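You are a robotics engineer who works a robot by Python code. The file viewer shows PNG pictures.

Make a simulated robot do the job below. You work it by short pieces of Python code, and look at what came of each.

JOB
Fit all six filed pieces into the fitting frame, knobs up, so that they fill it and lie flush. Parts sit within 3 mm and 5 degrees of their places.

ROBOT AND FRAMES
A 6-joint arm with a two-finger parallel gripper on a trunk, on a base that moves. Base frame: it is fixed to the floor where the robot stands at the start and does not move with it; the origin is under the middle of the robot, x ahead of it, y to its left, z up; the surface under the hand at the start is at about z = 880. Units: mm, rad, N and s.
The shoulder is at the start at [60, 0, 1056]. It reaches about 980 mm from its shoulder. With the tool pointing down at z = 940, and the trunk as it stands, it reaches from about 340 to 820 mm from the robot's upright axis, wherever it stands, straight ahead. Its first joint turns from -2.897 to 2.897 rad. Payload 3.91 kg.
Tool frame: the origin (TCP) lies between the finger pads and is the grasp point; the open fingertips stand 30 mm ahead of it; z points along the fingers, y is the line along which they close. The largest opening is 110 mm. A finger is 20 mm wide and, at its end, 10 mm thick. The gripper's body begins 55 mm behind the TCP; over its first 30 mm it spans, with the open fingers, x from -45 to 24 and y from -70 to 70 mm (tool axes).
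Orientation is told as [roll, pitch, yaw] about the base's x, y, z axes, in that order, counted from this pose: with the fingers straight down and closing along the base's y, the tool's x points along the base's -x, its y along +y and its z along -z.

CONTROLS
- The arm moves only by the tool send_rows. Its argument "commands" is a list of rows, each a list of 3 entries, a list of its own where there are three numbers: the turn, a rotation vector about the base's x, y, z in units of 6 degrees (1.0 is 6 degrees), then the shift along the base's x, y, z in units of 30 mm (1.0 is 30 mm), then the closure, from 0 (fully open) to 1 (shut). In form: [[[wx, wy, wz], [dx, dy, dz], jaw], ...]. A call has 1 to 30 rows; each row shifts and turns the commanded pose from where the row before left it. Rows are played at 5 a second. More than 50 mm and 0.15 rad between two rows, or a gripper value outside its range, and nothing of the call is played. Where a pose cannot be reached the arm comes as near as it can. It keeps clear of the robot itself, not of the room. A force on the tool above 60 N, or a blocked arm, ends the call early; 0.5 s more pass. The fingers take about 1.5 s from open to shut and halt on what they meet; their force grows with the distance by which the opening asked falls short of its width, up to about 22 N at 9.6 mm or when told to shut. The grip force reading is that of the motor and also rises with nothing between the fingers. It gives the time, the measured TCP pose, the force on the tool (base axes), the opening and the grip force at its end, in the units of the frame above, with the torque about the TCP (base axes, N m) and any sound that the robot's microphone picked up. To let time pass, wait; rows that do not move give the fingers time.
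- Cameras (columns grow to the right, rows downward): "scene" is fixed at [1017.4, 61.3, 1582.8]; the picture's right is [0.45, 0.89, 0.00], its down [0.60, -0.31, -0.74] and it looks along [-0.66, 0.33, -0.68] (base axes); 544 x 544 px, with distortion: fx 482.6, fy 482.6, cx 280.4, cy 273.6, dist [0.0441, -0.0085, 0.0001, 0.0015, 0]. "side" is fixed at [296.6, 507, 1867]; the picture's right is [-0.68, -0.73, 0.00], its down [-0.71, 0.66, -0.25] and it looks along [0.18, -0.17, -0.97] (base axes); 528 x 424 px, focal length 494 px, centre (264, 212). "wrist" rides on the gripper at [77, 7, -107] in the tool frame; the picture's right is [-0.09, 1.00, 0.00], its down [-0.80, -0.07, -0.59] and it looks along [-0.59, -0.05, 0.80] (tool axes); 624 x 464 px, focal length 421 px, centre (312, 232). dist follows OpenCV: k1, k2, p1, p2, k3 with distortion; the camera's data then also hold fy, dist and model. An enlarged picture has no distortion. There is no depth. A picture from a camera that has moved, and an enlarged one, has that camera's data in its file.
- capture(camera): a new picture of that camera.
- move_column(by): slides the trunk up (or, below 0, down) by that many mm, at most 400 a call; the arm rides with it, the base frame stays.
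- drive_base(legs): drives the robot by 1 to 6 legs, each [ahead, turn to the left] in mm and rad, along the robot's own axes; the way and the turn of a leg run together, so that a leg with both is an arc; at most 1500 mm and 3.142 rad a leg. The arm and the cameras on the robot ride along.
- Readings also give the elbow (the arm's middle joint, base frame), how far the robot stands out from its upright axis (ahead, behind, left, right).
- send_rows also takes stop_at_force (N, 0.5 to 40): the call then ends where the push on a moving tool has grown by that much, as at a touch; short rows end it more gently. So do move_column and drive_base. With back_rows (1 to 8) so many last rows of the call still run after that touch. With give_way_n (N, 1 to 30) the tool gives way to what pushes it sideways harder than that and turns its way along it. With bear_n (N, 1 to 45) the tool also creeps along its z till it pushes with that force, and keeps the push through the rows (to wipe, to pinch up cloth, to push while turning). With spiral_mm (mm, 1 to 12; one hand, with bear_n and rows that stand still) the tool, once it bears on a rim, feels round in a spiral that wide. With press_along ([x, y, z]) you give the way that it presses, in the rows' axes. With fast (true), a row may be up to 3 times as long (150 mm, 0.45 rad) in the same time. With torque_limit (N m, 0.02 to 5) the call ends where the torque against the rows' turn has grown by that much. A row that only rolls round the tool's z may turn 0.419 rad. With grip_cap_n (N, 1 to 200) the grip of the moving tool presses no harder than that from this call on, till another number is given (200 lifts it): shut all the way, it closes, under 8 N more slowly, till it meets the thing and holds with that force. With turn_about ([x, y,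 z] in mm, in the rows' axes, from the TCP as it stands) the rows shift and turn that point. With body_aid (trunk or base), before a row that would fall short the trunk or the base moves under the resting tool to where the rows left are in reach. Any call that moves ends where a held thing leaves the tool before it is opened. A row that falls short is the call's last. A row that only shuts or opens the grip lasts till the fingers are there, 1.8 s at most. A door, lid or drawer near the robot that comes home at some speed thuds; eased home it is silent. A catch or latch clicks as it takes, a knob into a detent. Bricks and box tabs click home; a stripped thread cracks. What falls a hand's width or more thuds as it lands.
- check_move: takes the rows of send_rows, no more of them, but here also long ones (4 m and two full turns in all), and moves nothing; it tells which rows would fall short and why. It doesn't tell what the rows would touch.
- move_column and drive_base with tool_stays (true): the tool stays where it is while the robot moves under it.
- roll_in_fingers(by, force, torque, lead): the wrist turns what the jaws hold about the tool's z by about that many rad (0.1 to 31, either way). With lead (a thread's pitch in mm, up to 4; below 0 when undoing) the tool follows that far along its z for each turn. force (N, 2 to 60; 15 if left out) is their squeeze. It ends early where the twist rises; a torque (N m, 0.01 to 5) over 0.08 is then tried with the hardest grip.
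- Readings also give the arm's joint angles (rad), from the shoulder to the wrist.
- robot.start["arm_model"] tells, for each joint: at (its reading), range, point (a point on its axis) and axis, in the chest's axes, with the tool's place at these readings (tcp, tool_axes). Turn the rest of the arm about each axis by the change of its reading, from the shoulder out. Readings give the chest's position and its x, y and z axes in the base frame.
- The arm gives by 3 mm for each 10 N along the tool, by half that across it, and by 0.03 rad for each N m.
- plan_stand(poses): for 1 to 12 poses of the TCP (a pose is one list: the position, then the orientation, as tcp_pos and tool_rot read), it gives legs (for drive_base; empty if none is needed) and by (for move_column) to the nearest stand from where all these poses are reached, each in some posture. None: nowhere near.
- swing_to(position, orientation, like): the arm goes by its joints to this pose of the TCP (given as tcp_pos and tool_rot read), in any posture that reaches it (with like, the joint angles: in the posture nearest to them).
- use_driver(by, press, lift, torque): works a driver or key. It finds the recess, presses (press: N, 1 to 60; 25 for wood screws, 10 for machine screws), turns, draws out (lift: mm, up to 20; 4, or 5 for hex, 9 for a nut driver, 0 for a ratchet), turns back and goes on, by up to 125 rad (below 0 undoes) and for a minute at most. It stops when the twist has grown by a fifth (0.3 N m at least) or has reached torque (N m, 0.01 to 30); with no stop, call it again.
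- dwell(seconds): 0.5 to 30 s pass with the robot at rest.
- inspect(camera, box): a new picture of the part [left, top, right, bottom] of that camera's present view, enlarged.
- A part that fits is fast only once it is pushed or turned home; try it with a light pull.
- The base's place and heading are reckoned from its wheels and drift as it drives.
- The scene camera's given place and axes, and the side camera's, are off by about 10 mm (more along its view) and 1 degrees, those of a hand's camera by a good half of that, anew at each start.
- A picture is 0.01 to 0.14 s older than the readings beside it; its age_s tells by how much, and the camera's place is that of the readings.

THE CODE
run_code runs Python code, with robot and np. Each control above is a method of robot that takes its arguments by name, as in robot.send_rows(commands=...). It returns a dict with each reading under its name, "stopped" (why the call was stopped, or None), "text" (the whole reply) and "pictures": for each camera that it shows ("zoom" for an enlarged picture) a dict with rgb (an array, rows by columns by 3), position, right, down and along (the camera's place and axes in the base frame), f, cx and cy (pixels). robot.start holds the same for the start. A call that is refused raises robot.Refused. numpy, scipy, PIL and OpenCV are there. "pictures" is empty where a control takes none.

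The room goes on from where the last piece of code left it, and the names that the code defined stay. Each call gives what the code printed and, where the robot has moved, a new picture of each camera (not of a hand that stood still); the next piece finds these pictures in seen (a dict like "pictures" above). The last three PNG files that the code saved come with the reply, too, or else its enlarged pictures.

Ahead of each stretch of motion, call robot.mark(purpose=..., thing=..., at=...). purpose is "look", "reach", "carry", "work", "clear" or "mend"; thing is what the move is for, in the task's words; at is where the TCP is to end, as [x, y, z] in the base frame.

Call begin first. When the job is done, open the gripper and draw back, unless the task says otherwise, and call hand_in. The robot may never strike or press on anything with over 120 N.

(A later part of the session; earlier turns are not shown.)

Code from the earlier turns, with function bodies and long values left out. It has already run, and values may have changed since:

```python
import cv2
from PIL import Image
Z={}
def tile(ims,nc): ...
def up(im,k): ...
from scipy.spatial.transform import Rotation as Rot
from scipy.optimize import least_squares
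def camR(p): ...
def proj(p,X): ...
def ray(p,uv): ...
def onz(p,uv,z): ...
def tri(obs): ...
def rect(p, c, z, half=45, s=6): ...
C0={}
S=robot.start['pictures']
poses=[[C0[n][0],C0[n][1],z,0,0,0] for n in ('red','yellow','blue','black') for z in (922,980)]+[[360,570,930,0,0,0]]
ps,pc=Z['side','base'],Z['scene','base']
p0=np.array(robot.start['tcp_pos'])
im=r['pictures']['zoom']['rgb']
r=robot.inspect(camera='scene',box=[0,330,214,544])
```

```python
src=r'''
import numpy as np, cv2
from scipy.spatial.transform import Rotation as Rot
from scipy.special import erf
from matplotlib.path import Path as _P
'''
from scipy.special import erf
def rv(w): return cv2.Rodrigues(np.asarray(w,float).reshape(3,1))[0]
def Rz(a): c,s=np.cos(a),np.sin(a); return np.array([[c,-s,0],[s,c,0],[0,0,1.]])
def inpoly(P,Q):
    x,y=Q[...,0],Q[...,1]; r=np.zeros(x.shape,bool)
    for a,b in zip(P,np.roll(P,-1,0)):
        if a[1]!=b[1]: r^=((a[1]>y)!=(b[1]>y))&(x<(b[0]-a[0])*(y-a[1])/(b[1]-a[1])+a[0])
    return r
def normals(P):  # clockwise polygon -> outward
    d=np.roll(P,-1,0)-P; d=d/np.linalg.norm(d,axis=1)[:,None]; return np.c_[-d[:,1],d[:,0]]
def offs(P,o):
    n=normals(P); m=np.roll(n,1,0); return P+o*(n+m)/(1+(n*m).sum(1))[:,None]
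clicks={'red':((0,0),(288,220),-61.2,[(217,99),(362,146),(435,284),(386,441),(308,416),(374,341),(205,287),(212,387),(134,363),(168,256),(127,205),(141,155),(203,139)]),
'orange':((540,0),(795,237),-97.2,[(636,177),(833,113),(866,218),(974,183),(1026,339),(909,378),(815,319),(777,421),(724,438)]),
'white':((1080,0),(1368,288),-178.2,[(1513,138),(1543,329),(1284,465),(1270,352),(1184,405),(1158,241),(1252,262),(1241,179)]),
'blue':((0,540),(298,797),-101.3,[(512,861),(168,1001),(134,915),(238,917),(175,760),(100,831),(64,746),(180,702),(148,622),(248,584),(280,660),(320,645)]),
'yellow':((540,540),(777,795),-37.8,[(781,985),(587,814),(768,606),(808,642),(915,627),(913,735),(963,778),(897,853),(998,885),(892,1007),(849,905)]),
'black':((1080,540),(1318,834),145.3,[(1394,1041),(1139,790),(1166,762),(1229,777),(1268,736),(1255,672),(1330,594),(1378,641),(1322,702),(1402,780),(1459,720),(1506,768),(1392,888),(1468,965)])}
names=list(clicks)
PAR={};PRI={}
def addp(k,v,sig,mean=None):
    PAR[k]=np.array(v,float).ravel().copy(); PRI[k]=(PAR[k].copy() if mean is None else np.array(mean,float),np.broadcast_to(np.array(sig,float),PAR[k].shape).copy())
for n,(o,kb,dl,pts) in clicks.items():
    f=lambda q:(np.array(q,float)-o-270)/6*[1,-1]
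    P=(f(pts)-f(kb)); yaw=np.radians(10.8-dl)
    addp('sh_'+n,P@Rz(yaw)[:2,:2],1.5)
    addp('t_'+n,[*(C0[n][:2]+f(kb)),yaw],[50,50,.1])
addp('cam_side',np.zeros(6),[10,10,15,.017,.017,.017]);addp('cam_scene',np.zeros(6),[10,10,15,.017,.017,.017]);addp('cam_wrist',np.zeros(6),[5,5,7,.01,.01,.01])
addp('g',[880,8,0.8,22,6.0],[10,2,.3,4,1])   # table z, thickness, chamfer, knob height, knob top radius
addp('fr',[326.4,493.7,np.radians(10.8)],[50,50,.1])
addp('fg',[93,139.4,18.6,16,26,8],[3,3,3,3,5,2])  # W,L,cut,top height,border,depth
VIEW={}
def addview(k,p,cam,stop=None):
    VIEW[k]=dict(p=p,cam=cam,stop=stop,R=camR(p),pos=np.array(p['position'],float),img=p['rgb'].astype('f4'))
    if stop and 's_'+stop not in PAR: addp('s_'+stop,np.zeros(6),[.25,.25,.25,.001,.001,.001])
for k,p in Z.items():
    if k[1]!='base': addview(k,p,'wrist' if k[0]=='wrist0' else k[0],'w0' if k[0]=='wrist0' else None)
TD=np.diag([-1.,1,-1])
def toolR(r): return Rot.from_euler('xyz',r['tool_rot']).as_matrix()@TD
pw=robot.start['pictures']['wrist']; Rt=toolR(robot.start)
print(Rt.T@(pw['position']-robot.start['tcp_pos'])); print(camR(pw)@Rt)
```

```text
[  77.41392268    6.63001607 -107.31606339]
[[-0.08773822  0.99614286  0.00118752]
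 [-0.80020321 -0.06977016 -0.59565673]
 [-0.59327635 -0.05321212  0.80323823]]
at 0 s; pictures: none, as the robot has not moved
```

```python
a_=0.0877; b_=np.arctan2(0.5955,0.8033)
CT=np.array([[-np.sin(a_),np.cos(a_),0],[-np.cos(b_)*np.cos(a_),-np.cos(b_)*np.sin(a_),-np.sin(b_)],[-np.sin(b_)*np.cos(a_),-np.sin(b_)*np.sin(a_),np.cos(b_)]])
CP=np.array([77.4,6.8,-107.3])
def vkeys(vk):
    v=VIEW[vk]; return ['cam_'+v['cam']]+(['s_'+v['stop']] if v['cam']=='wrist' else [])
STOP={}
def addstop(name,p,sig=None):
    R=camR(p).T@CT; STOP[name]=(R,np.array(p['position'])-R@CP)
    addp('s_'+name,np.zeros(6),sig if sig is not None else [.25,.25,.25,.001,.001,.001])
addstop('w0',pw)
def stoppose(name,P):
    R,t=STOP[name]; s=P['s_'+name]; return rv(s[3:])@R,t+s[:3]
def vcam(vk,P):
    v=VIEW[vk]; c=P['cam_'+v['cam']]
    if v['cam']=='wrist':
        Rt,t=stoppose(v['stop'],P); return rv(c[3:])@CT@Rt.T, t+Rt@(CP+CT.T@c[:3])
    return rv(c[3:])@v['R'], v['pos']+v['R'].T@c[:3]
def vproj(vk,P,X,cam=None):
    R,t=cam or vcam(vk,P); p=VIEW[vk]['p']; c=(X-t)@R.T
    return c[...,:2]/c[...,2:]*p['f']+[p['cx'],p['cy']]
def vdict(vk):
    R,t=vcam(vk,PAR); p=dict(VIEW[vk]['p']); p.update(position=t,right=R[0],down=R[1],along=R[2]); return p
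# object = (name,posekey[,stop]); posekey t_* on table, f_* in frame (frame coords), h_* in hand
def okeys(o):
    if o[0]=='frame': return ['fr','fg','g']
    k=['sh_'+o[0],o[1],'g']
    if o[1][0]=='f': k+=['fr','fg']
    if o[1][0]=='h': k+=['s_'+o[2]]
    return k
def opose(o,P):
    if o[0]=='frame': f=P['fr']; return Rz(f[2]),np.array([f[0],f[1],P['g'][0]])
    q=P[o[1]]
    if o[1][0]=='t': return Rz(q[2]),np.array([q[0],q[1],P['g'][0]])
    if o[1][0]=='f':
        R,t=opose(('frame',),P); return R@Rz(q[2]),t+R@np.array([q[0],q[1],P['fg'][3]-P['fg'][5]])
    Rt,t=stoppose(o[2],P); G=Rt@TD
    return G@rv([q[3],q[4],0])@Rz(q[5]),t+G@q[:3]
def fpolys(P):
    W,L,c,h,b,d=P['fg']
    return np.array([[0,0],[0,L],[W,L],[W,c],[W-c,0]]),np.array([[-b,-b],[-b,L+b],[W+b,L+b],[W+b,-b]])
def wz(Q,z): return np.c_[Q,np.full(len(Q),z)]
NK=36
def rings(o,P):
    if o[0]=='frame':
        I,O=fpolys(P); h=P['fg'][3]
        return [wz(I,h),wz(I,h-P['fg'][5]),wz(O,h)]
    Q=P['sh_'+o[0]].reshape(-1,2); _,T,ch,H,r=P['g']; a=-np.arange(NK)*2*np.pi/NK
    return [wz(offs(Q,-ch),T),wz(Q,T-ch),wz(Q,0),wz(r*np.c_[np.cos(a),np.sin(a)],T+H)]
def wrings(o,P):
    R,t=opose(o,P); return [r@R.T+t for r in rings(o,P)]
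BL={}
def solve(it=6,rob=1.5,verbose=True,fixed=()):
    keys=[k for k in PAR if k not in fixed]; ix={};N=0
    for k in keys: ix[k]=np.arange(N,N+len(PAR[k]));N+=len(PAR[k])
    for _ in range(it):
        H=np.zeros((N,N));g=np.zeros(N);al=[]
        for k in keys:
            m,s=PRI[k]; H[ix[k],ix[k]]+=1/s**2; g[ix[k]]+=(PAR[k]-m)/s**2
        for bk,(ks,fn) in BL.items():
            r=fn(PAR); al.append(r); ks=[k for k in dict.fromkeys(ks) if k in ix]
            if not ks or not len(r): continue
            J=[];I=[]
            for k in ks:
                for j in range(len(PAR[k])):
                    old=PAR[k][j];PAR[k][j]+=1e-5;J.append((fn(PAR)-r)/1e-5);PAR[k][j]=old;I.append(ix[k][j])
            J=np.array(J).T; w=1/(1+(r/rob)**2) if bk[0]!='prior' else np.ones(len(r))
            H[np.ix_(I,I)]+=J.T@(J*w[:,None]); g[I]+=J.T@(r*w)
        d=np.linalg.solve(H,-g)
        for k in keys: PAR[k]+=d[ix[k]]
    global COV,IX
    COV=np.linalg.inv(H);IX=ix
    al=np.concatenate(al)
    if verbose: print('n',len(al),'med',np.median(abs(al)).round(2),'out',(abs(al)>3).mean().round(3))
def sd(k): return np.sqrt(np.diag(COV)[IX[k]])
def addpts(vk,o,lst,sig=1.5):
    def fn(P):
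        W=wrings(o,P); X=np.array([W[3].mean(0) if a=='k' else W[a][i] for a,i,_ in lst])
        return ((vproj(vk,P,X)-np.array([u for _,_,u in lst]))/sig).ravel()
    BL['pt',vk,o]=(vkeys(vk)+okeys(o),fn)
ks_={'red':(230,191),'orange':(248,203),'white':(266,173),'blue':(263,182),'yellow':(250,210),'black':(289,207)}
kc_={'red':[('k',0,(317,207)),(1,1,(377,277)),(1,2,(329,357)),(1,8,(173,210)),(1,0,(349,184))],
'orange':[('k',0,(297,188)),(1,0,(271,154)),(1,4,(309,374)),(1,8,(161,257)),(2,4,(308,390))],
'white':[('k',0,(260,229)),(1,4,(242,170)),(1,0,(284,373)),(2,0,(284,389)),(1,7,(145,279))],
'blue':[('k',0,(267,223)),(1,0,(279,362)),(1,1,(154,261)),(1,8,(348,187))],
'yellow':[('k',0,(281,198)),(1,4,(397,271)),(1,1,(184,170)),(1,0,(178,291))],
'black':[('k',0,(259,213)),(1,0,(186,316)),(1,7,(361,231))]}
for n,(o,kb,dl,pts) in clicks.items():
    X=wz((np.array(pts,float)-o-270)/6*[1,-1]+C0[n][:2],888); uv=proj(Z['side',n],X)
    addpts(('side',n),(n,'t_'+n),[(1,i,u) for i,u in enumerate(uv)]+[('k',0,ks_[n])])
    addpts(('scene',n),(n,'t_'+n),kc_[n])
FR=('frame',)
addpts(('side','frame'),FR,[(0,i,np.array(u)/2) for i,u in enumerate([(910,260),(501,830),(141,549),(499,66),(625,45)])])
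addpts(('scene','frame'),FR,[(0,i,np.array(u)/2) for i,u in enumerate([(211,502),(619,295),(886,475),(528,673),(416,662)])])
addpts(('wrist0','white'),('white','t_white'),[('k',0,(366.5,344.5)),(1,4,(231.5,125)),(1,5,(396,91)),(1,2,(165,217)),(2,5,(382.5,66.5)),(0,1,(284,408.5)),(0,0,(457,375))])
np.set_printoptions(precision=4,suppress=True,linewidth=160)
solve(8,rob=1e3);solve(3,rob=2)
for k in PAR:
    if k[:2]!='sh': print(k,PAR[k],sd(k))
```

```text
n 232 med 0.63 out 0.164
n 232 med 0.25 out 0.056
t_red [758.0265 334.6157   1.2555] [5.252  4.978  0.0182]
t_orange [653.4532 337.291    1.8829] [5.0986 4.7927 0.0198]
t_white [592.0422 173.4251   3.2983] [4.9318 4.6571 0.0192]
t_blue [384.9509  94.4643   1.9606] [4.9921 4.8893 0.0166]
t_yellow [696.5984 537.1071   0.8489] [5.6547 5.1838 0.0173]
t_black [336.1776 392.5953  -2.3495] [5.1248 5.0989 0.0169]
cam_side [-1.5628  7.5793  3.2955  0.0055 -0.0042 -0.0013] [5.8667 5.9258 6.4857 0.0042 0.0031 0.0075]
cam_scene [-5.522   1.2637 -6.5417  0.0018  0.0181  0.0032] [5.9176 5.6164 6.1404 0.0032 0.0057 0.0054]
cam_wrist [-0.2098  2.4135 -0.4985  0.0033 -0.0013 -0.0047] [4.2409 4.3105 5.2268 0.0078 0.0079 0.0077]
g [875.7201   9.112    0.7468  22.4483   6.    ] [5.4985 0.5861 0.2645 0.481  1.    ]
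fr [316.4037 500.2021   0.1857] [5.4402 5.3428 0.0082]
fg [ 92.9443 139.2405  18.7118  16.5632  26.       8.    ] [0.7156 0.9367 0.4305 1.1142 5.     2.    ]
s_w0 [ 0.0044 -0.0009  0.0041  0.     -0.     -0.    ] [0.2499 0.2499 0.2499 0.001  0.001  0.001 ]
at 0 s; pictures: none, as the robot has not moved
```

```python
KR=7.5
def fillp(m,uv): cv2.fillPoly(m,[np.round(np.clip(uv-.5,-1e4,1e4)*8).astype('i4')],1,shift=3)
def hull(uv): return cv2.convexHull(uv.astype('f4'))[:,0].astype(float)
def knobhull(vk,o):
    R,t=opose(o,PAR);_,T,ch,H,r=PAR['g'];a=np.arange(24)*2*np.pi/24;c=(KR+.3)*np.c_[np.cos(a),np.sin(a)]
    return hull(vproj(vk,PAR,np.r_[wz(c,T),wz(c,T+H)]@R.T+t))
def bodymask(m,vk,o):
    W=wrings(o,PAR);a=vproj(vk,PAR,W[1]);b=vproj(vk,PAR,W[2]);fillp(m,a);fillp(m,b);fillp(m,vproj(vk,PAR,W[0]))
    for i in range(len(a)): fillp(m,np.array([a[i],a[i-1],b[i-1],b[i]]))
def handmask(m,vk):
    v=VIEW[vk]
    if 'width' not in v: return
    Rt,t=stoppose(v['stop'],PAR);w=v['width']/2
    for s in(1,-1):
        X=np.array([[x,s*y,z] for z,xx,th in((30.5,11,11.5),(-50,13,20)) for x in(-xx,xx) for y in(w-1,w+th)])
        fillp(m,hull(vproj(vk,PAR,X@Rt.T+t)))
    X=np.array([[x,y,z] for x in(-45,22) for y in(-75,75) for z in(-55,-62 if v['cam']=='wrist' else -260)])
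    fillp(m,hull(vproj(vk,PAR,X@Rt.T+t)))
def stepfit(prof,x,steps,rng,bl):
    ss=np.arange(-rng,rng+.01,.1); 
    B=erf((x[None,:,None]-ss[:,None,None]-np.array(steps))/(bl*1.414))
    lo=np.minimum(x[None,:]-ss[:,None]-min(steps),0);hi=np.maximum(x[None,:]-ss[:,None]-max(steps),0)
    A=np.concatenate([B,np.ones(B.shape[:2]+(1,)),lo[...,None],hi[...,None]],2)
    At=A.transpose(0,2,1); reg=np.diag([.02]*len(steps)+[1e-6,3,3])
    co=np.linalg.solve(At@A+reg,At@prof); c=((A@co-prof)**2).sum((1,2))+.02*(co[:,:len(steps)]**2).sum((1,2))
    tot=((prof-prof.mean(0))**2).sum(); j=np.argmin(c+tot*0.01*(ss/rng)**2)
    while 0<j<len(ss)-1 and min(c[j-1],c[j+1])<c[j]: j+=1 if c[j+1]<c[j-1] else -1
    if j in(0,len(ss)-1): return None
    con=2*np.linalg.norm(co[j,:len(steps)],axis=1).max()
    if con<12 or c[j]>.35*tot: return None
    return ss[j],con
MEAS={}
def measure(vk,o,others=(),rng=2.5,sig=.4,mm=.04):
    v=VIEW[vk];img=v['img'];h,w=img.shape[:2];cam=vcam(vk,PAR)
    W=wrings(o,PAR);U=[vproj(vk,PAR,r,cam) for r in W]
    sc=v['p']['f']/((W[0].mean(0)-cam[1])@cam[0][2])
    m=np.zeros((h,w),'u1');handmask(m,vk)
    for q in others:
        if q==o or q[0]=='frame': continue
        fillp(m,knobhull(vk,q))
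        if q[1][0]=='h': bodymask(m,vk,q)
    ker=cv2.getStructuringElement(cv2.MORPH_ELLIPSE,(9,9))
    mk=cv2.dilate(m,ker)
    if o[0]!='frame': fillp(m,knobhull(vk,o))
    mt=cv2.dilate(m,ker); mb=m.copy()
    if o[0]!='frame': fillp(mb,U[1])
    else:
        t=np.zeros_like(m);fillp(t,U[0]);mb|=1-t
        for q in others:
            if q[0]!='frame': bodymask(mb,vk,q)
    mb=cv2.dilate(mb,ker)
    out=[]
    def seg(ri,i,extra,mask,s0,endpx=4):
        n_=len(U[ri]);a,b=U[ri][i],U[ri][(i+1)%n_];L=np.linalg.norm(b-a)
        if L<2*endpx+1.5 or L>2e4: return
        d=(b-a)/L;nn=np.array([d[1],-d[0]])
        ts=np.arange(endpx,L-endpx,1.);q=a+ts[:,None]*d
        ok=(q[:,0]>10)&(q[:,0]<w-10)&(q[:,1]>10)&(q[:,1]<h-10);q=q[ok]
        q=q[mask[q[:,1].astype(int),q[:,0].astype(int)]==0]
        if len(q)<(2 if ri==3 else 5): return
        for qq in np.array_split(q,int(np.clip(len(q)//14,1,8 if o[0]=='frame' else 4))):
            c=qq.mean(0);steps=[0.];fr=0.
            if extra is not None:
                a2,b2=U[extra][i],U[extra][(i+1)%n_];d2=(b2-a2)/np.linalg.norm(b2-a2)
                steps.append((a2-c)@np.array([d2[1],-d2[0]]));fr=.5
            x=np.arange(min(steps)-rng-2,max(steps)+rng+2.01,.5)
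            G=(qq[:,None,:]+x[None,:,None]*nn-.5).astype('f4')
            prof=cv2.remap(img,G[...,0],G[...,1],cv2.INTER_LINEAR,borderMode=cv2.BORDER_REPLICATE).mean(0).astype(float)
            r=stepfit(prof,x,steps,rng,.65)
            if r: out.append((ri,ri if extra is None else extra,i,*(c+nn*(r[0]+np.mean(steps))),s0*np.hypot(sig,mm*sc)*(1+10/r[1])))
    if o[0]=='frame':
        for i in range(5): seg(0,i,None,mt,1,max(4,1.5*sc)); seg(1,i,None,mb,3,max(4,2*sc))
        for i in range(4): seg(2,i,None,mt,2,7*sc)
    else:
        n_=len(U[0])
        for i in range(n_):
            j=(i+1)%n_;d=U[0][j]-U[0][i];d/=np.linalg.norm(d);nn=np.array([d[1],-d[0]])
            e1=((U[1][i]+U[1][j])/2-U[0][i])@nn; e2=((U[2][i]+U[2][j])/2-U[0][i])@nn-e1
            ep=max(3.5,.8*sc)
            if e1>rng+3: seg(0,i,None,mt,1,ep);seg(1,i,None,mt,1 if(e2>4 or e2<.3) else 3,ep)
            elif e1>1: seg(0,i,1,mt,1.2 if(e2>4 or e2<.3) else 3,ep)
            else: seg(0,i,None,mt,1.2,ep)
            if e2>rng+3 and o[1][0]!='f': seg(2,i,None,mb,1.5,ep)
        for i in range(NK): seg(3,i,None,mk,2.5,0)
    BL.pop(('pt',vk,o),None);BL.pop(('e',vk,o),None)
    if not out: return 0
    M=np.array(out);MEAS[vk,o]=M;ln=np.array([len(r) for r in W]);st=np.r_[0,np.cumsum(ln)]
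    r1,r2,ii=M[:,:3].astype(int).T;i1=st[r1]+ii;j1=st[r1]+(ii+1)%ln[r1];i2=st[r2]+ii;j2=st[r2]+(ii+1)%ln[r2]
    def fn(P):
        U=vproj(vk,P,np.concatenate(wrings(o,P)));a=(U[i1]+U[i2])/2;b=(U[j1]+U[j2])/2;d=b-a;e=M[:,3:5]-a
        return (e[:,0]*d[:,1]-e[:,1]*d[:,0])/np.linalg.norm(d,axis=1)/M[:,5]
    BL['e',vk,o]=(vkeys(vk)+okeys(o),fn);return len(M)
def overlay(vk,objs,k=2,crop=None,gam=.7):
    im=up((255*(VIEW[vk]['img']/255)**gam).astype('u1'),k)
    for o in objs:
        for ri,r in enumerate(wrings(o,PAR)):
            if ri==2 and o[0]!='frame' and o[1][0]=='f': continue
            uv=np.clip(vproj(vk,PAR,r)*k-.5,-2e4,2e4)
            cv2.polylines(im,[np.round(uv*8).astype('i4')],True,[(0,255,0),(0,255,255),(255,0,255),(255,255,255)][ri],1,cv2.LINE_AA,3)
        if ('e',vk,o) in BL:
            rr=BL['e',vk,o][1](PAR)
            for m,e in zip(MEAS[vk,o],rr): cv2.circle(im,tuple(int(t) for t in np.round((m[3:5]*k-.5)*8)),14,(255,255,0) if abs(e)<3 else (255,0,0),-1,cv2.LINE_AA,3)
    if crop: im=im[crop[1]*k:crop[3]*k,crop[0]*k:crop[2]*k]
    return im
VIEW['wrist0','white']['width']=110.3
# outer border of the frame
Rf,tf=opose(FR,PAR)
print((onz(vdict(('side','frame')),np.array([(378,0),(0,503),(812,0),(1056,182),(0,640),(668,848)])/2,PAR['g'][0]+PAR['fg'][3])-tf)@Rf)
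print(np.linalg.norm(np.diff(onz(vdict(('wrist0','white')),np.array([(663,700),(803,675)])/2,907.3),axis=0)))
```

```text
[[121.9982  23.0302  16.5632]
 [121.8084 149.2699  16.5632]
 [ 48.1909 -30.8765  16.5632]
 [-15.3305 -30.7296  16.5632]
 [104.8379 170.162   16.5632]
 [-29.176  122.041   16.5632]]
11.52500171163725
at 0 s; pictures: none, as the robot has not moved
```

```python
addp('fg',[*PAR['fg'][:4],29,9,30.8],[3,3,3,3,3,2,3])
def fpolys(P):
    W,L,c,h,b,d,b2=P['fg']
    return np.array([[0,0],[0,L],[W,L],[W,c],[W-c,0]]),np.array([[-b,-b2],[-b,L+b2],[W+b,L+b2],[W+b,-b2]])
PAR['g'][4]=5.75
JOBS=[((c,n),(n,'t_'+n),()) for c in('side','scene') for n in names]+[((c,'frame'),FR,()) for c in('side','scene')]+[(('wrist0','white'),('white','t_white'),())]
import time;t0=time.time()
for rng in(3,2,2):
    print([measure(*j,rng=rng) for j in JOBS]);solve(4)
print(time.time()-t0)
for k in PAR:
    if k[:2]!='sh': print(k,PAR[k],sd(k))
Image.fromarray(tile([overlay(('side',n),[(n,'t_'+n)],2,(134,82,394,342)) for n in names],3)).save('a.png')
Image.fromarray(tile([overlay(('scene',n),[(n,'t_'+n)],2,(137,137,407,407)) for n in names],3)).save('b.png')
Image.fromarray(overlay(('wrist0','white'),[('white','t_white')])).save('c.png')
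```

```text
[64, 62, 61, 71, 66, 62, 73, 75, 71, 64, 80, 70, 68, 83, 81]
n 1051 med 0.16 out 0.002
[66, 64, 71, 73, 69, 61, 75, 76, 70, 65, 83, 71, 67, 83, 81]
n 1075 med 0.13 out 0.0
[67, 64, 71, 72, 69, 61, 75, 76, 70, 65, 84, 71, 67, 83, 81]
n 1076 med 0.13 out 0.0
2.552795171737671
t_red [758.4665 333.6268   1.2559] [4.8813 4.6345 0.0173]
t_orange [654.2304 336.5103   1.8768] [4.7256 4.3977 0.0189]
t_white [592.772  173.4093   3.3046] [4.5019 4.1969 0.0185]
t_blue [386.1508  95.4552   1.9623] [4.464  4.1741 0.015 ]
t_yellow [697.0935 535.8175   0.847 ] [5.2755 4.8118 0.0157]
t_black [338.0549 392.0628  -2.3521] [4.7279 4.3944 0.016 ]
cam_side [-1.1155  8.9704  5.1109  0.0023 -0.0033 -0.0021] [4.9405 4.5092 5.96   0.0008 0.0017 0.0064]
cam_scene [-6.4109  3.5537 -5.3518 -0.0013  0.0168  0.0027] [5.5176 4.8881 5.5166 0.0003 0.0049 0.0045]
cam_wrist [ 0.0464  2.5286 -0.7015  0.0078 -0.0016 -0.0035] [4.1079 4.1555 4.8668 0.0029 0.0048 0.0056]
g [878.2871   9.2724   0.8129  22.0688   5.8904] [4.9643 0.0729 0.0246 0.1333 0.0373]
fr [318.2578 499.1201   0.1865] [5.0196 4.6126 0.0067]
fg [ 92.9897 139.1091  18.4901  16.8154  28.4471   9.2285  30.4285] [0.4962 0.7376 0.1795 0.1488 0.1737 0.2934 0.183 ]
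s_w0 [ 0.0045 -0.0003  0.0045  0.     -0.0001 -0.    ] [0.2499 0.2499 0.2499 0.001  0.001  0.001 ]
at 0 s; pictures: a.png, b.png, c.png
```

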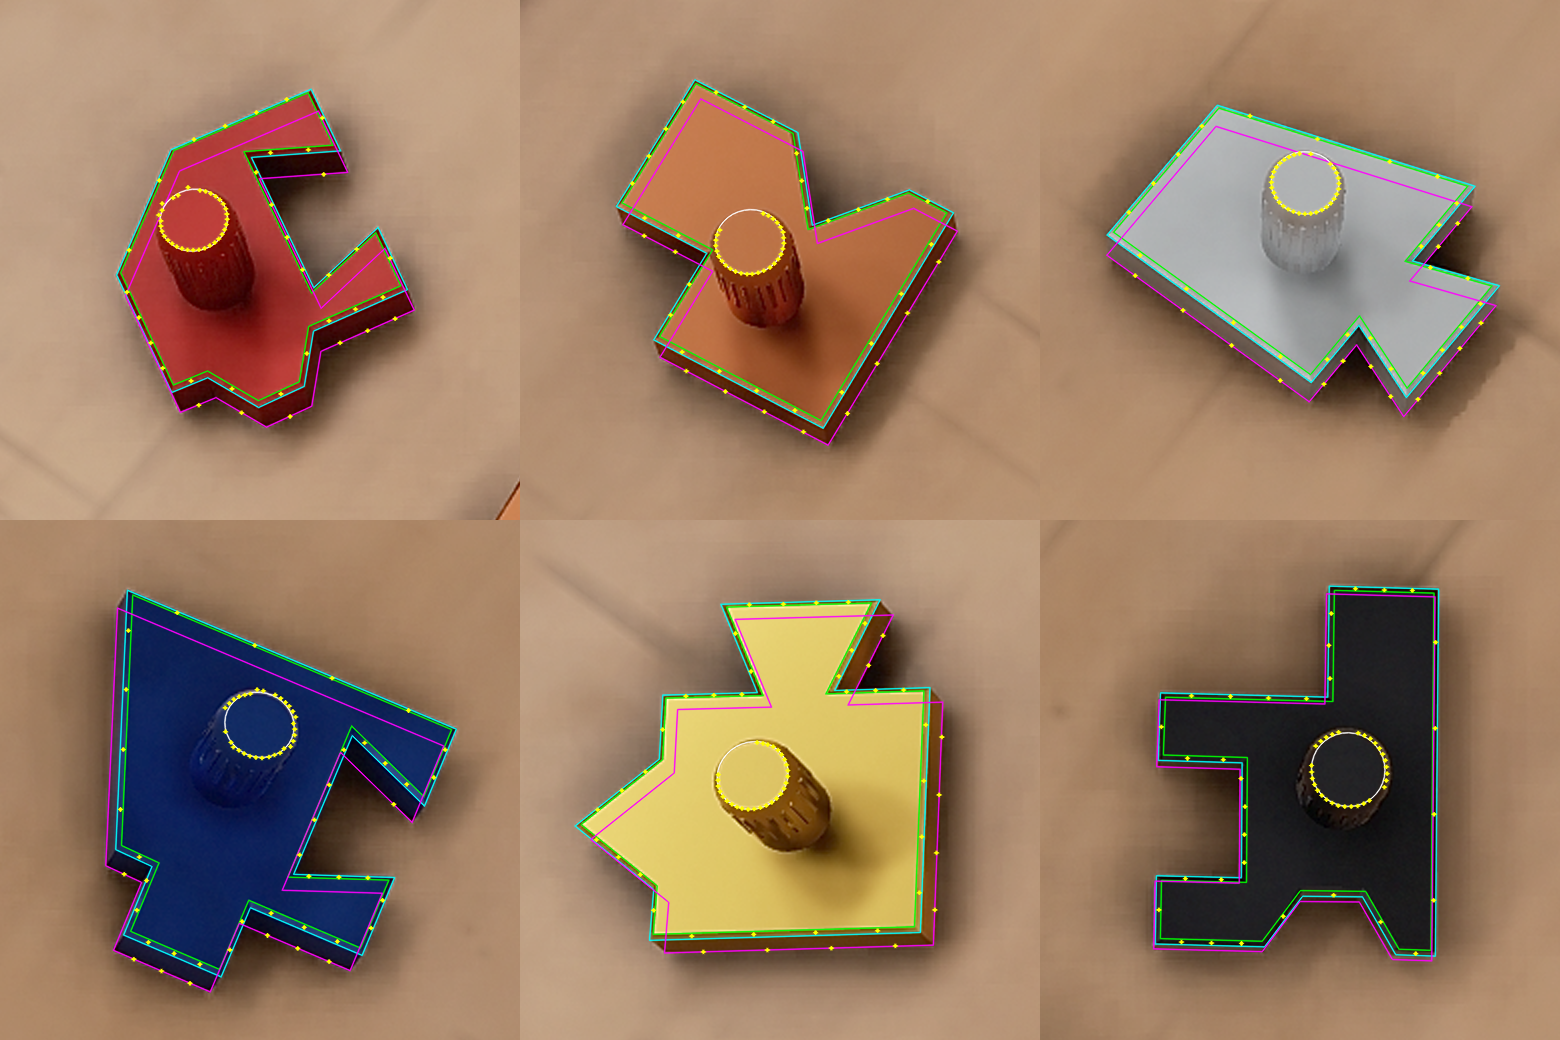

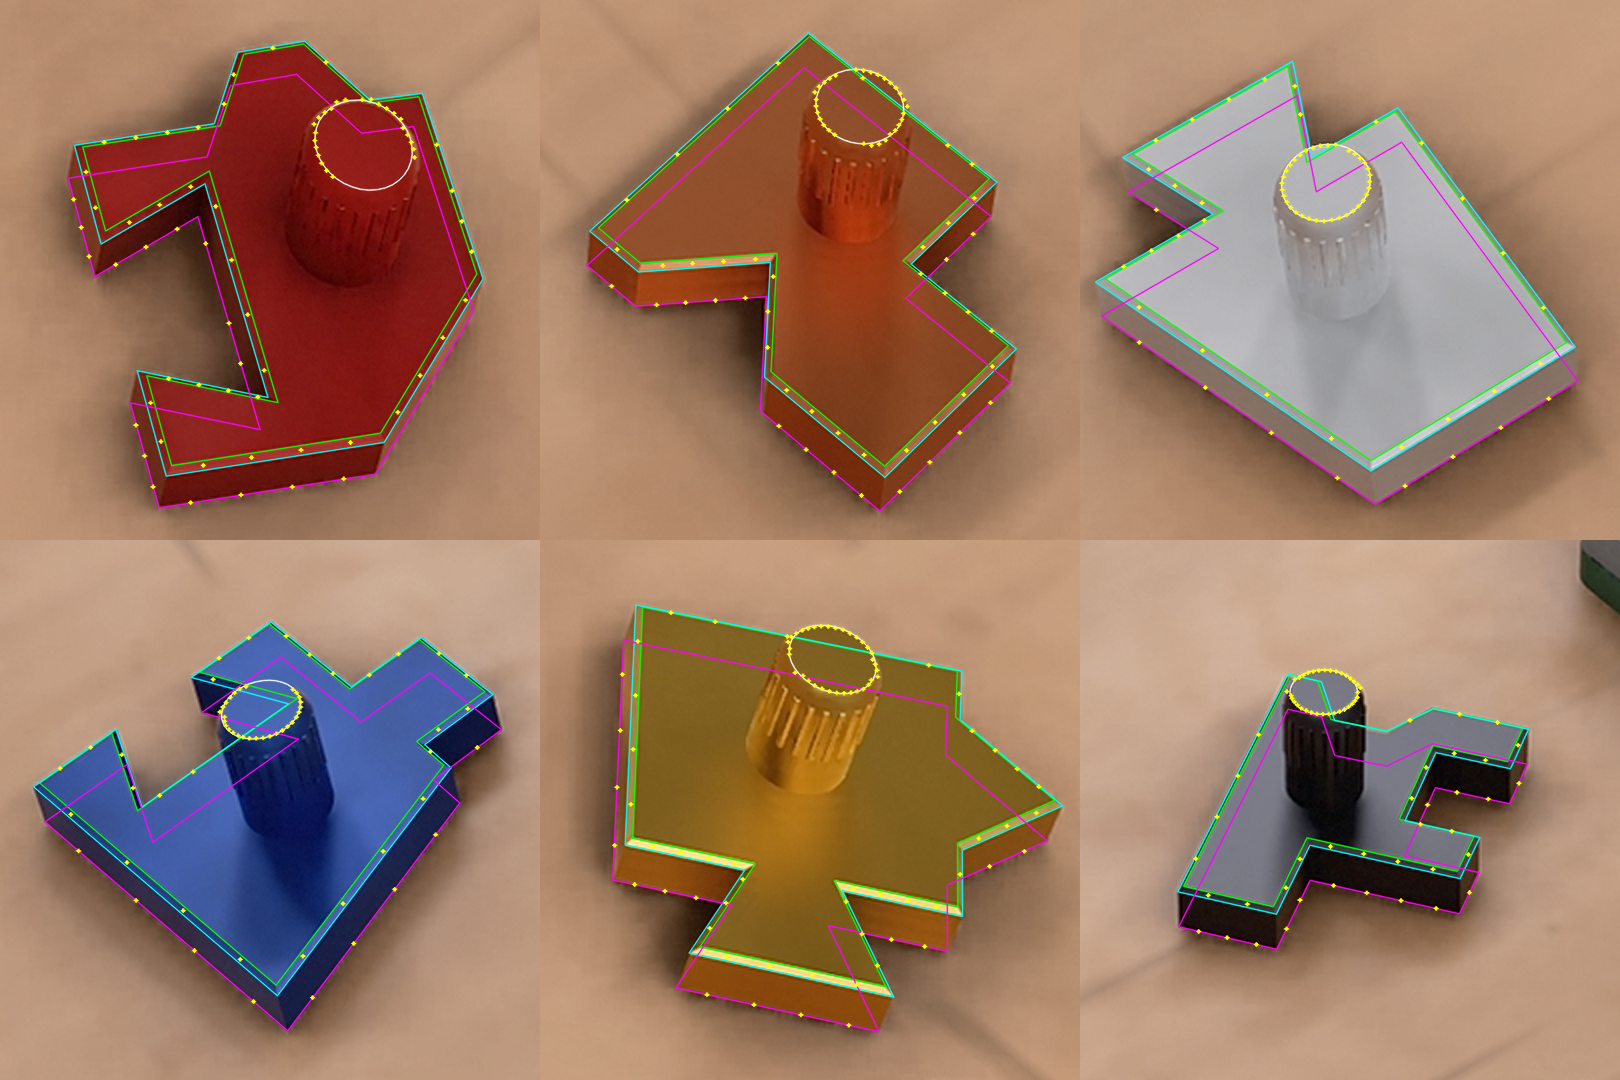

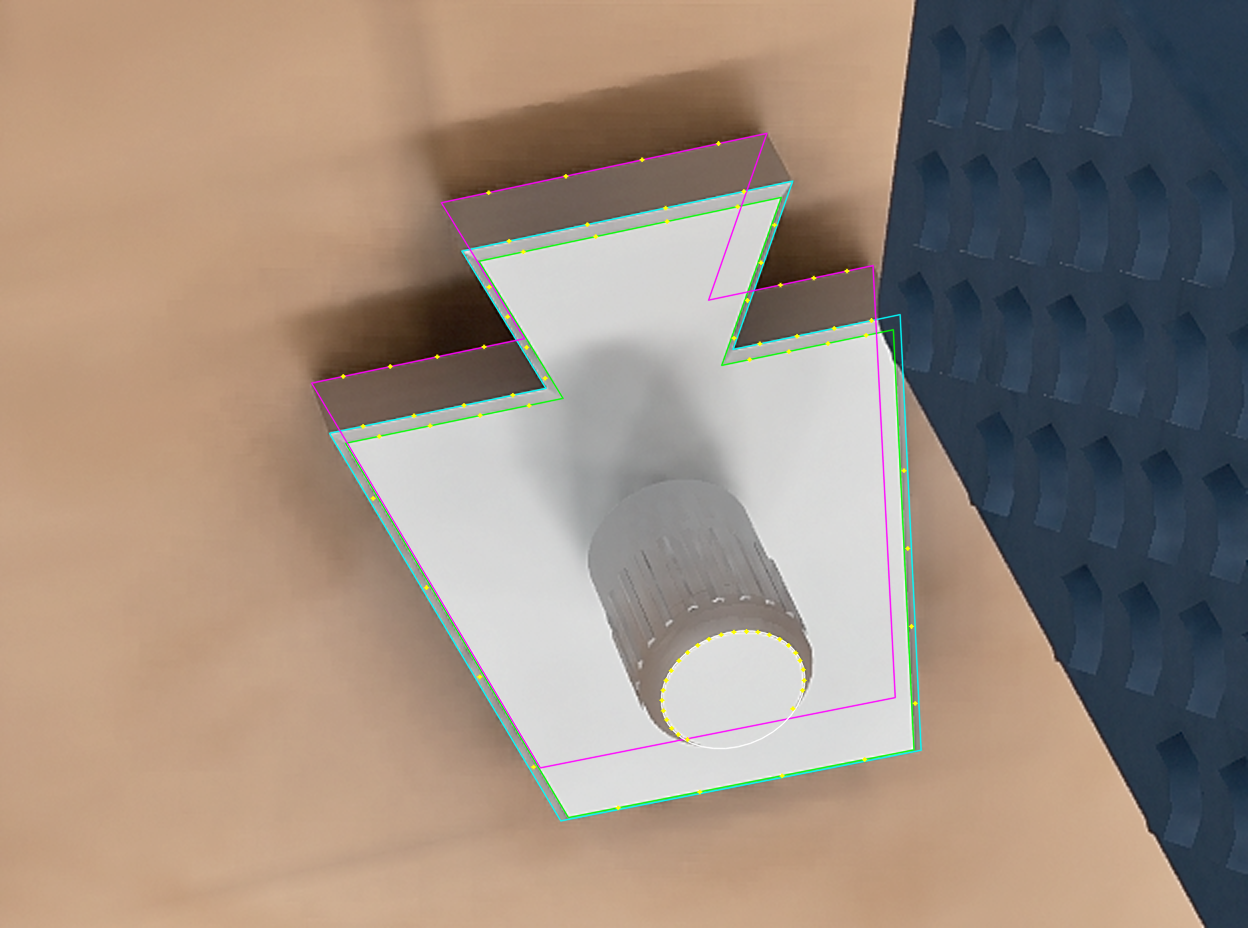

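```python
LAY={'red':[72,27,0],'black':[76,68,0],'orange':[76,118,0],'white':[22,22,0],'blue':[20,62,0],'yellow':[22,117,0]}
def placed(n,q): return PAR['sh_'+n].reshape(-1,2)@Rz(q[2])[:2,:2].T+np.array(q[:2])
def pairs(L,dmax):
    Ps={n:placed(n,L[n]) for n in names};Ps['frame']=fpolys(PAR)[0][::-1];out=[]
    ks=list(Ps)
    for ia,a in enumerate(ks):
        for b in ks[ia+1:]:
            A,B=Ps[a],Ps[b];na,nb=normals(A),normals(B)
            for i in range(len(A)):
                for j in range(len(B)):
                    if na[i]@nb[j]>-.985: continue
                    p,q=A[i],A[(i+1)%len(A)];Ln=np.linalg.norm(q-p);d=(q-p)/Ln
                    t=sorted([(B[j]-p)@d,(B[(j+1)%len(B)]-p)@d]);t0,t1=max(t[0],0),min(t[1],Ln)
                    if t1-t0<3 or abs((p+d*(t0+t1)/2-B[j])@nb[j])>dmax: continue
                    out+=[(a,i,t0/Ln,b,j),(a,i,t1/Ln,b,j)]
    return out
def gaps(L,pr):
    Ps={n:placed(n,L[n]) for n in names};Ps['frame']=fpolys(PAR)[0][::-1];Ns={k:normals(v) for k,v in Ps.items()}
    return np.array([(Ps[a][i]*(1-t)+Ps[a][(i+1)%len(Ps[a])]*t-Ps[b][j])@Ns[b][j] for a,i,t,b,j in pr])
def layout(fixed={},show=True):
    global PR
    fr=[n for n in names if n not in fixed];LAY.update(fixed)
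    for dm in(8,4,3):
        PR=pairs(LAY,dm);isf=np.array([p[3]=='frame' for p in PR])
        def f(x):
            L=dict(LAY);L.update({n:x[3*i:3*i+3] for i,n in enumerate(fr)});return gaps(L,PR)-np.where(isf,x[-1],x[-2])
        s=least_squares(f,np.r_[np.ravel([LAY[n] for n in fr]),1,1]);LAY.update({n:s.x[3*i:3*i+3].copy() for i,n in enumerate(fr)})
    g=gaps(LAY,PR)
    if show: print('gap pp, pf',s.x[-2:],'rms',s.fun.std().round(3),'min',g.min().round(2),'max',g.max().round(2))
layout();print(LAY)
def drawlay():
    im=np.full((1200,840,3),255,'u1');T=lambda Q:np.round(np.c_[Q[:,0]*8+40,1160-Q[:,1]*8]*8).astype('i4')
    cv2.polylines(im,[T(fpolys(PAR)[0])],True,(0,0,0),1,cv2.LINE_AA,3)
    for n,c in zip(names,[(200,0,0),(240,130,30),(190,190,190),(30,60,200),(230,200,0),(40,40,40)]):
        cv2.fillPoly(im,[T(placed(n,LAY[n]))],c,cv2.LINE_AA,3);cv2.circle(im,tuple(int(t) for t in T(np.array([LAY[n][:2]]))[0]),7*64,(0,255,0),1,cv2.LINE_AA,3)
    return im
Image.fromarray(drawlay()).save('a.png')
```

```text
gap pp, pf [0.3146 0.607 ] rms 0.126 min -0.06 max 0.8
{'red': array([76.525 , 26.8557, -0.0169]), 'black': array([76.531 , 70.9971,  0.004 ]), 'orange': array([ 75.2463, 116.7742,  -0.0109]), 'white': array([28.0747, 21.2079,  0.0088]), 'blue': array([24.5345, 61.5544,  0.0077]), 'yellow': array([ 23.3761, 116.7895,   0.0025])}
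at 0 s; pictures: a.png
```

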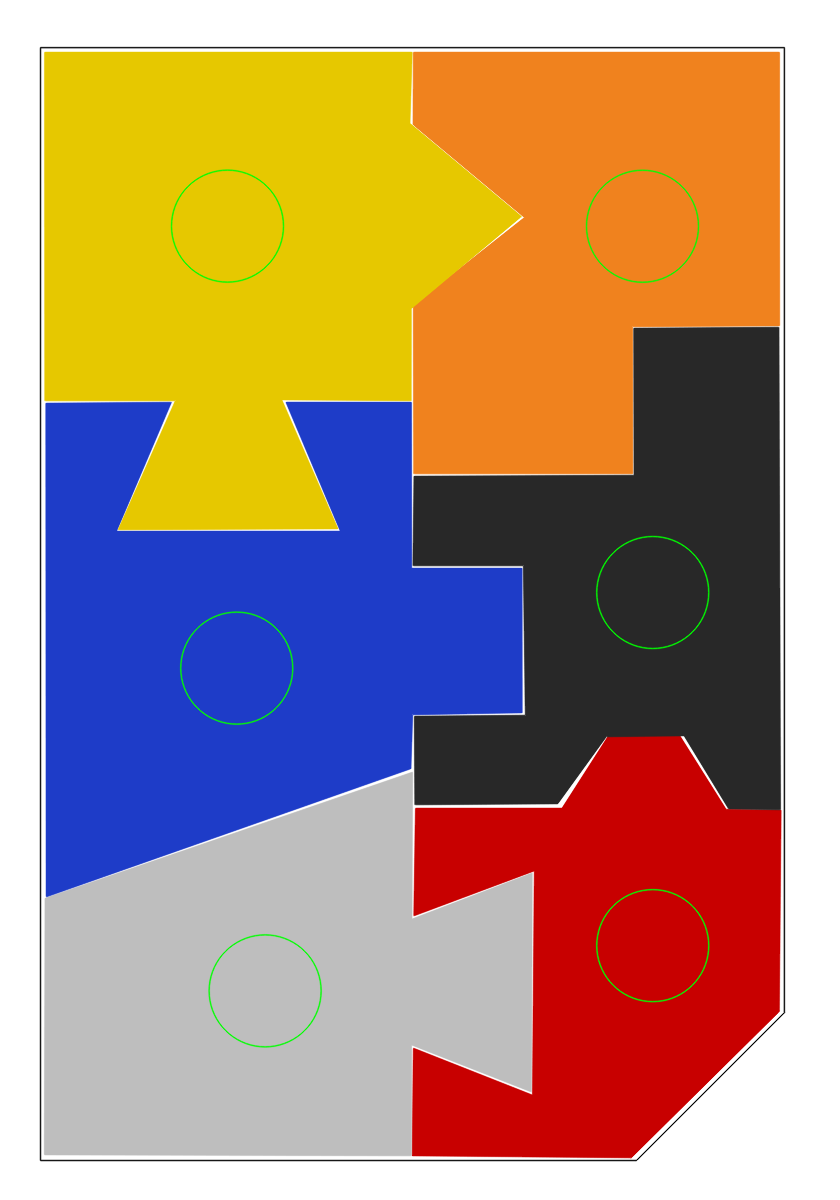

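```python
for p_,g_ in zip(PR,gaps(LAY,PR)):
    if p_[0]=='red': print(p_[:2],p_[3:],round(g_,2),end='; ')
print()
addview(('side','base'),Z['side','base'],'side');addview(('scene','base'),Z['scene','base'],'scene')
ps,pc=vdict(('side','base')),vdict(('scene','base'))
E=onz(pc,np.array([(126,527),(1088,77)])/2,PAR['g'][0])[:,:2];print(E)
ed=(E[1]-E[0])/np.linalg.norm(E[1]-E[0]);en=np.array([ed[1],-ed[0]]);eD=E[0]@en;print(en,eD)
print('led',tri([(ps,(773/2,253/2)),(pc,(393/2,339/2))]))
chest=onz(ps,np.array([(690,350),(692,420),(705,445),(1005,735),(700,325),(950,65),(985,42),(1020,25),(1056,25)])/2,865)[:,:2];print(chest)
a=np.linspace(0,2*np.pi,40);base=np.c_[np.sign(np.cos(a))*160+100*np.cos(a),np.sign(np.sin(a))*163+100*np.sin(a)]
leg=E[0]+ed*50+en*5
def sim(legs):
    x=np.zeros(2);h=0;mc=mb=ml=1e9
    for d,t in legs:
        for _ in range(100):
            x=x+d/100*np.array([np.cos(h+t/200),np.sin(h+t/200)]);h+=t/100;R=Rz(h)[:2,:2]
            mc=min(mc,eD-((chest@R.T+x)@en).max());mb=min(mb,eD-((base@R.T+x)@en).max())
            q=np.abs((leg-x)@R)-[160,163];ml=min(ml,np.linalg.norm(np.maximum(q,0))-100)
    Sx=x+60*np.array([np.cos(h),np.sin(h)])
    print(legs,'end',x.round(),round(h,2),'chest gap',round(mc),'base gap',round(mb),'leg',round(ml),{n:round(np.linalg.norm(PAR['t_'+n][:2]-Sx)) for n in names})
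sim([[-70,0],[0,1.75],[255,-1.05]]);sim([[-80,0],[0,1.8],[260,-1.1]]);sim([[-90,0],[0,1.8],[270,-1.15]]);sim([[-60,0],[0,1.3],[228,0]]);sim([[-100,0],[0,1.75],[270,-1.1]])
```

```text
('red', 3) ('white', 6) 0.19; ('red', 3) ('white', 6) 0.3; ('red', 4) ('white', 5) 0.31; ('red', 4) ('white', 5) 0.39; ('red', 5) ('white', 4) 0.22; ('red', 5) ('white', 4) 0.34; ('red', 6) ('white', 3) 0.3; ('red', 6) ('white', 3) 0.36; ('red', 7) ('white', 2) 0.3; ('red', 7) ('white', 2) 0.46; ('red', 8) ('black', 5) 0.48; ('red', 8) ('black', 5) 0.61; ('red', 9) ('black', 4) 0.8; ('red', 9) ('black', 4) 0.21; ('red', 10) ('black', 3) -0.02; ('red', 10) ('black', 3) 0.03; ('red', 11) ('black', 2) 0.53; ('red', 11) ('black', 2) 0.33; ('red', 12) ('black', 1) 0.07; ('red', 12) ('black', 1) 0.22; ('red', 0) ('frame', 1) 0.46; ('red', 0) ('frame', 1) 0.67; ('red', 1) ('frame', 0) 0.55; ('red', 1) ('frame', 0) 0.76; ('red', 2) ('frame', 4) 0.41; ('red', 2) ('frame', 4) 0.6; 
[[305.6616 -93.3446]
 [141.044  780.874 ]]
[0.9827 0.1851] 283.1090690580185
led (array([170.6825, 110.92  , 848.2294]), [np.float64(0.38246798272721544), np.float64(0.38246798272728344)])
[[ 167.6205  199.098 ]
 [ 138.589   229.2369]
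 [ 123.3534  234.5201]
 [-103.9312  231.0115]
 [ 173.6871  183.447 ]
 [ 176.4819  -53.8568]
 [ 171.1461  -81.7519]
 [ 163.2015 -106.7342]
 [ 147.5263 -123.419 ]]
[[-70, 0], [0, 1.75], [255, -1.05]] end [ 13. 229.] 0.7 chest gap 34 base gap -91 leg 42 {'red': 703, 'orange': 600, 'white': 543, 'blue': 370, 'yellow': 693, 'black': 306}
[[-80, 0], [0, 1.8], [260, -1.1]] end [ -2. 234.] 0.7 chest gap 47 base gap -78 leg 42 {'red': 717, 'orange': 614, 'white': 558, 'blue': 386, 'yellow': 704, 'black': 317}
[[-90, 0], [0, 1.8], [270, -1.15]] end [ -3. 240.] 0.65 chest gap 48 base gap -74 leg 42 {'red': 716, 'orange': 613, 'white': 558, 'blue': 387, 'yellow': 702, 'black': 316}
[[-60, 0], [0, 1.3], [228, 0]] end [  1. 220.] 1.3 chest gap 66 base gap -75 leg 36 {'red': 744, 'orange': 640, 'white': 585, 'blue': 412, 'yellow': 727, 'black': 341}
[[-100, 0], [0, 1.75], [270, -1.1]] end [ -7. 239.] 0.65 chest gap 52 base gap -70 leg 42 {'red': 720, 'orange': 617, 'white': 561, 'blue': 389, 'yellow': 706, 'black': 319}
at 0 s; pictures: none, as the robot has not moved
```

```python
legs=[[-90,0],[0,1.75],[255,-1.05]];sim(legs)
robot.mark(purpose='reach',thing='filed pieces (a stand that reaches all six and the fitting frame)',at=[280,548,1148])
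r=robot.drive_base(legs=legs);print(r['text']);LAST=r
```

```text
[[-90, 0], [0, 1.75], [255, -1.05]] end [ -7. 229.] 0.7 chest gap 53 base gap -71 leg 42 {'red': 723, 'orange': 620, 'white': 562, 'blue': 388, 'yellow': 711, 'black': 324}
time_s: 8.6
tcp_pos: [279.3, 555.6, 1148.2]
tool_rot: [-0.003, 0.001, 0.692]
contact_force: [0.3, 0.0, 0.3]
wrist_torque: [0.02, -0.01, 0.01]
width: 110.3
grip_force: 0.0
joint angles: [-0.162, -0.061, 0.0, 2.018, -0.003, 1.187, 0.164]
elbow: [43.1, 284.6, 1457.1]
trunk travel left (down, up): [-481.0, 129.0]
robot x, y, heading: [-12.3, 236.2, 0.693]
stands out: [471.0, 260.0, 263.0, 263.0]
chest position: [-11.2, 238.2, 1055.7]
chest axes: [[0.7701, 0.638, -0.0002], [-0.638, 0.7701, 0.0001], [0.0002, 0.0001, 1.0]]
at 9 s; pictures: scene, wrist, side
```

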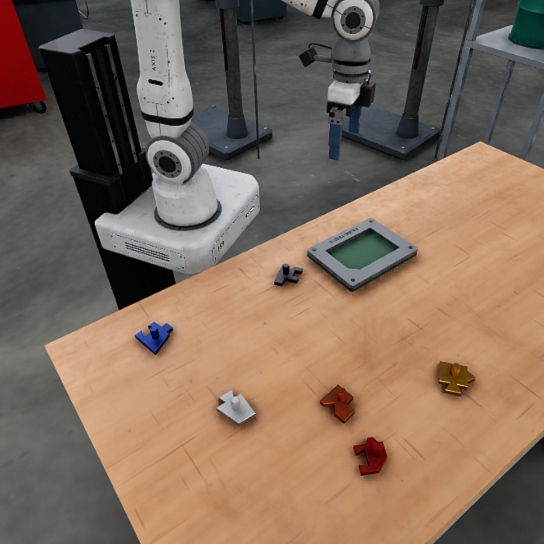

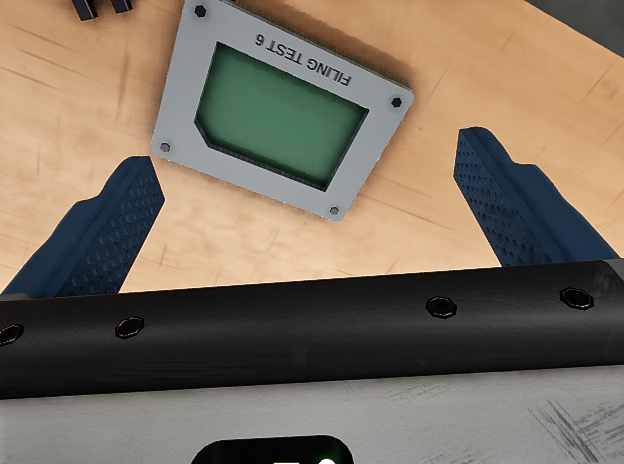

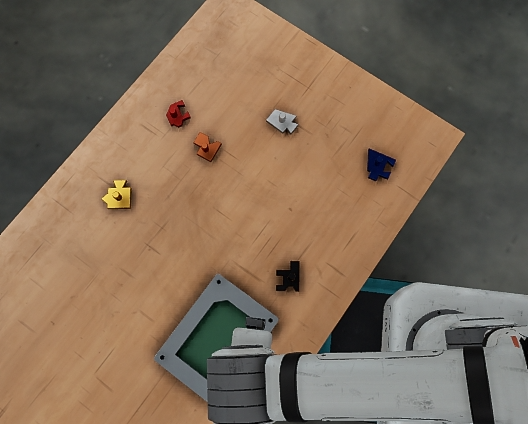

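```python
def zoom(cam,box): return robot.inspect(camera=cam,box=[int(round(b)) for b in box])['pictures']['zoom']
Z['w1','frame']=zoom('wrist',[140,0,440,224])
Z['w1','f1']=zoom('wrist',[185,30,289,108]);Z['w1','f2']=zoom('wrist',[180,95,284,173]);Z['w1','f3']=zoom('wrist',[280,60,384,138]);Z['w1','f4']=zoom('wrist',[265,125,369,203])
Z['w1','black']=zoom('wrist',[50,0,154,78])
Z['w1','fl']=zoom('wrist',[80,140,184,218]);Z['w1','frt']=zoom('wrist',[435,115,539,193])
Z['scene','fing1']=zoom('scene',[305,80,395,170])
Image.fromarray(tile([Z['w1',k]['rgb'] for k in('f1','f3','f2','f4')],2)).save('a.png')
gm=lambda im,g=.6:(255*(im/255.)**g).astype('u1')
Image.fromarray(gm(np.vstack([up(Z['w1',k]['rgb'],2) for k in('fl','frt')]))).save('b.png')
Image.fromarray(gm(up(Z['scene','fing1']['rgb'],2))).save('c.png')
for p in (seen['wrist'],LAST['pictures'].get('wrist',seen['wrist']),Z['w1','f1'],Z['w1','fl']):
    Rt=toolR(LAST);print(p['position'],Rt.T@(p['position']-LAST['tcp_pos']),(camR(p)@Rt-CT).ravel())
```

```text
[ 214.4  511.  1254.9] [  78.5361    6.7507 -106.6422] [-0.0013 -0.0001  0.0014 -0.0002 -0.0002  0.0003  0.0005 -0.0018  0.0003]
[ 214.4  511.  1254.9] [  78.5361    6.7507 -106.6422] [-0.0013 -0.0001  0.0014 -0.0002 -0.0002  0.0003  0.0005 -0.0018  0.0003]
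[ 214.4  511.  1254.9] [  78.5361    6.7507 -106.6422] [-0.0013 -0.0001  0.0014 -0.0002 -0.0002  0.0003  0.0005 -0.0018  0.0003]
[ 214.4  511.  1254.9] [  78.5361    6.7507 -106.6422] [-0.0013 -0.0001  0.0014 -0.0002 -0.0002  0.0003  0.0005 -0.0018  0.0003]
at 9 s; pictures: a.png, b.png, c.png
```

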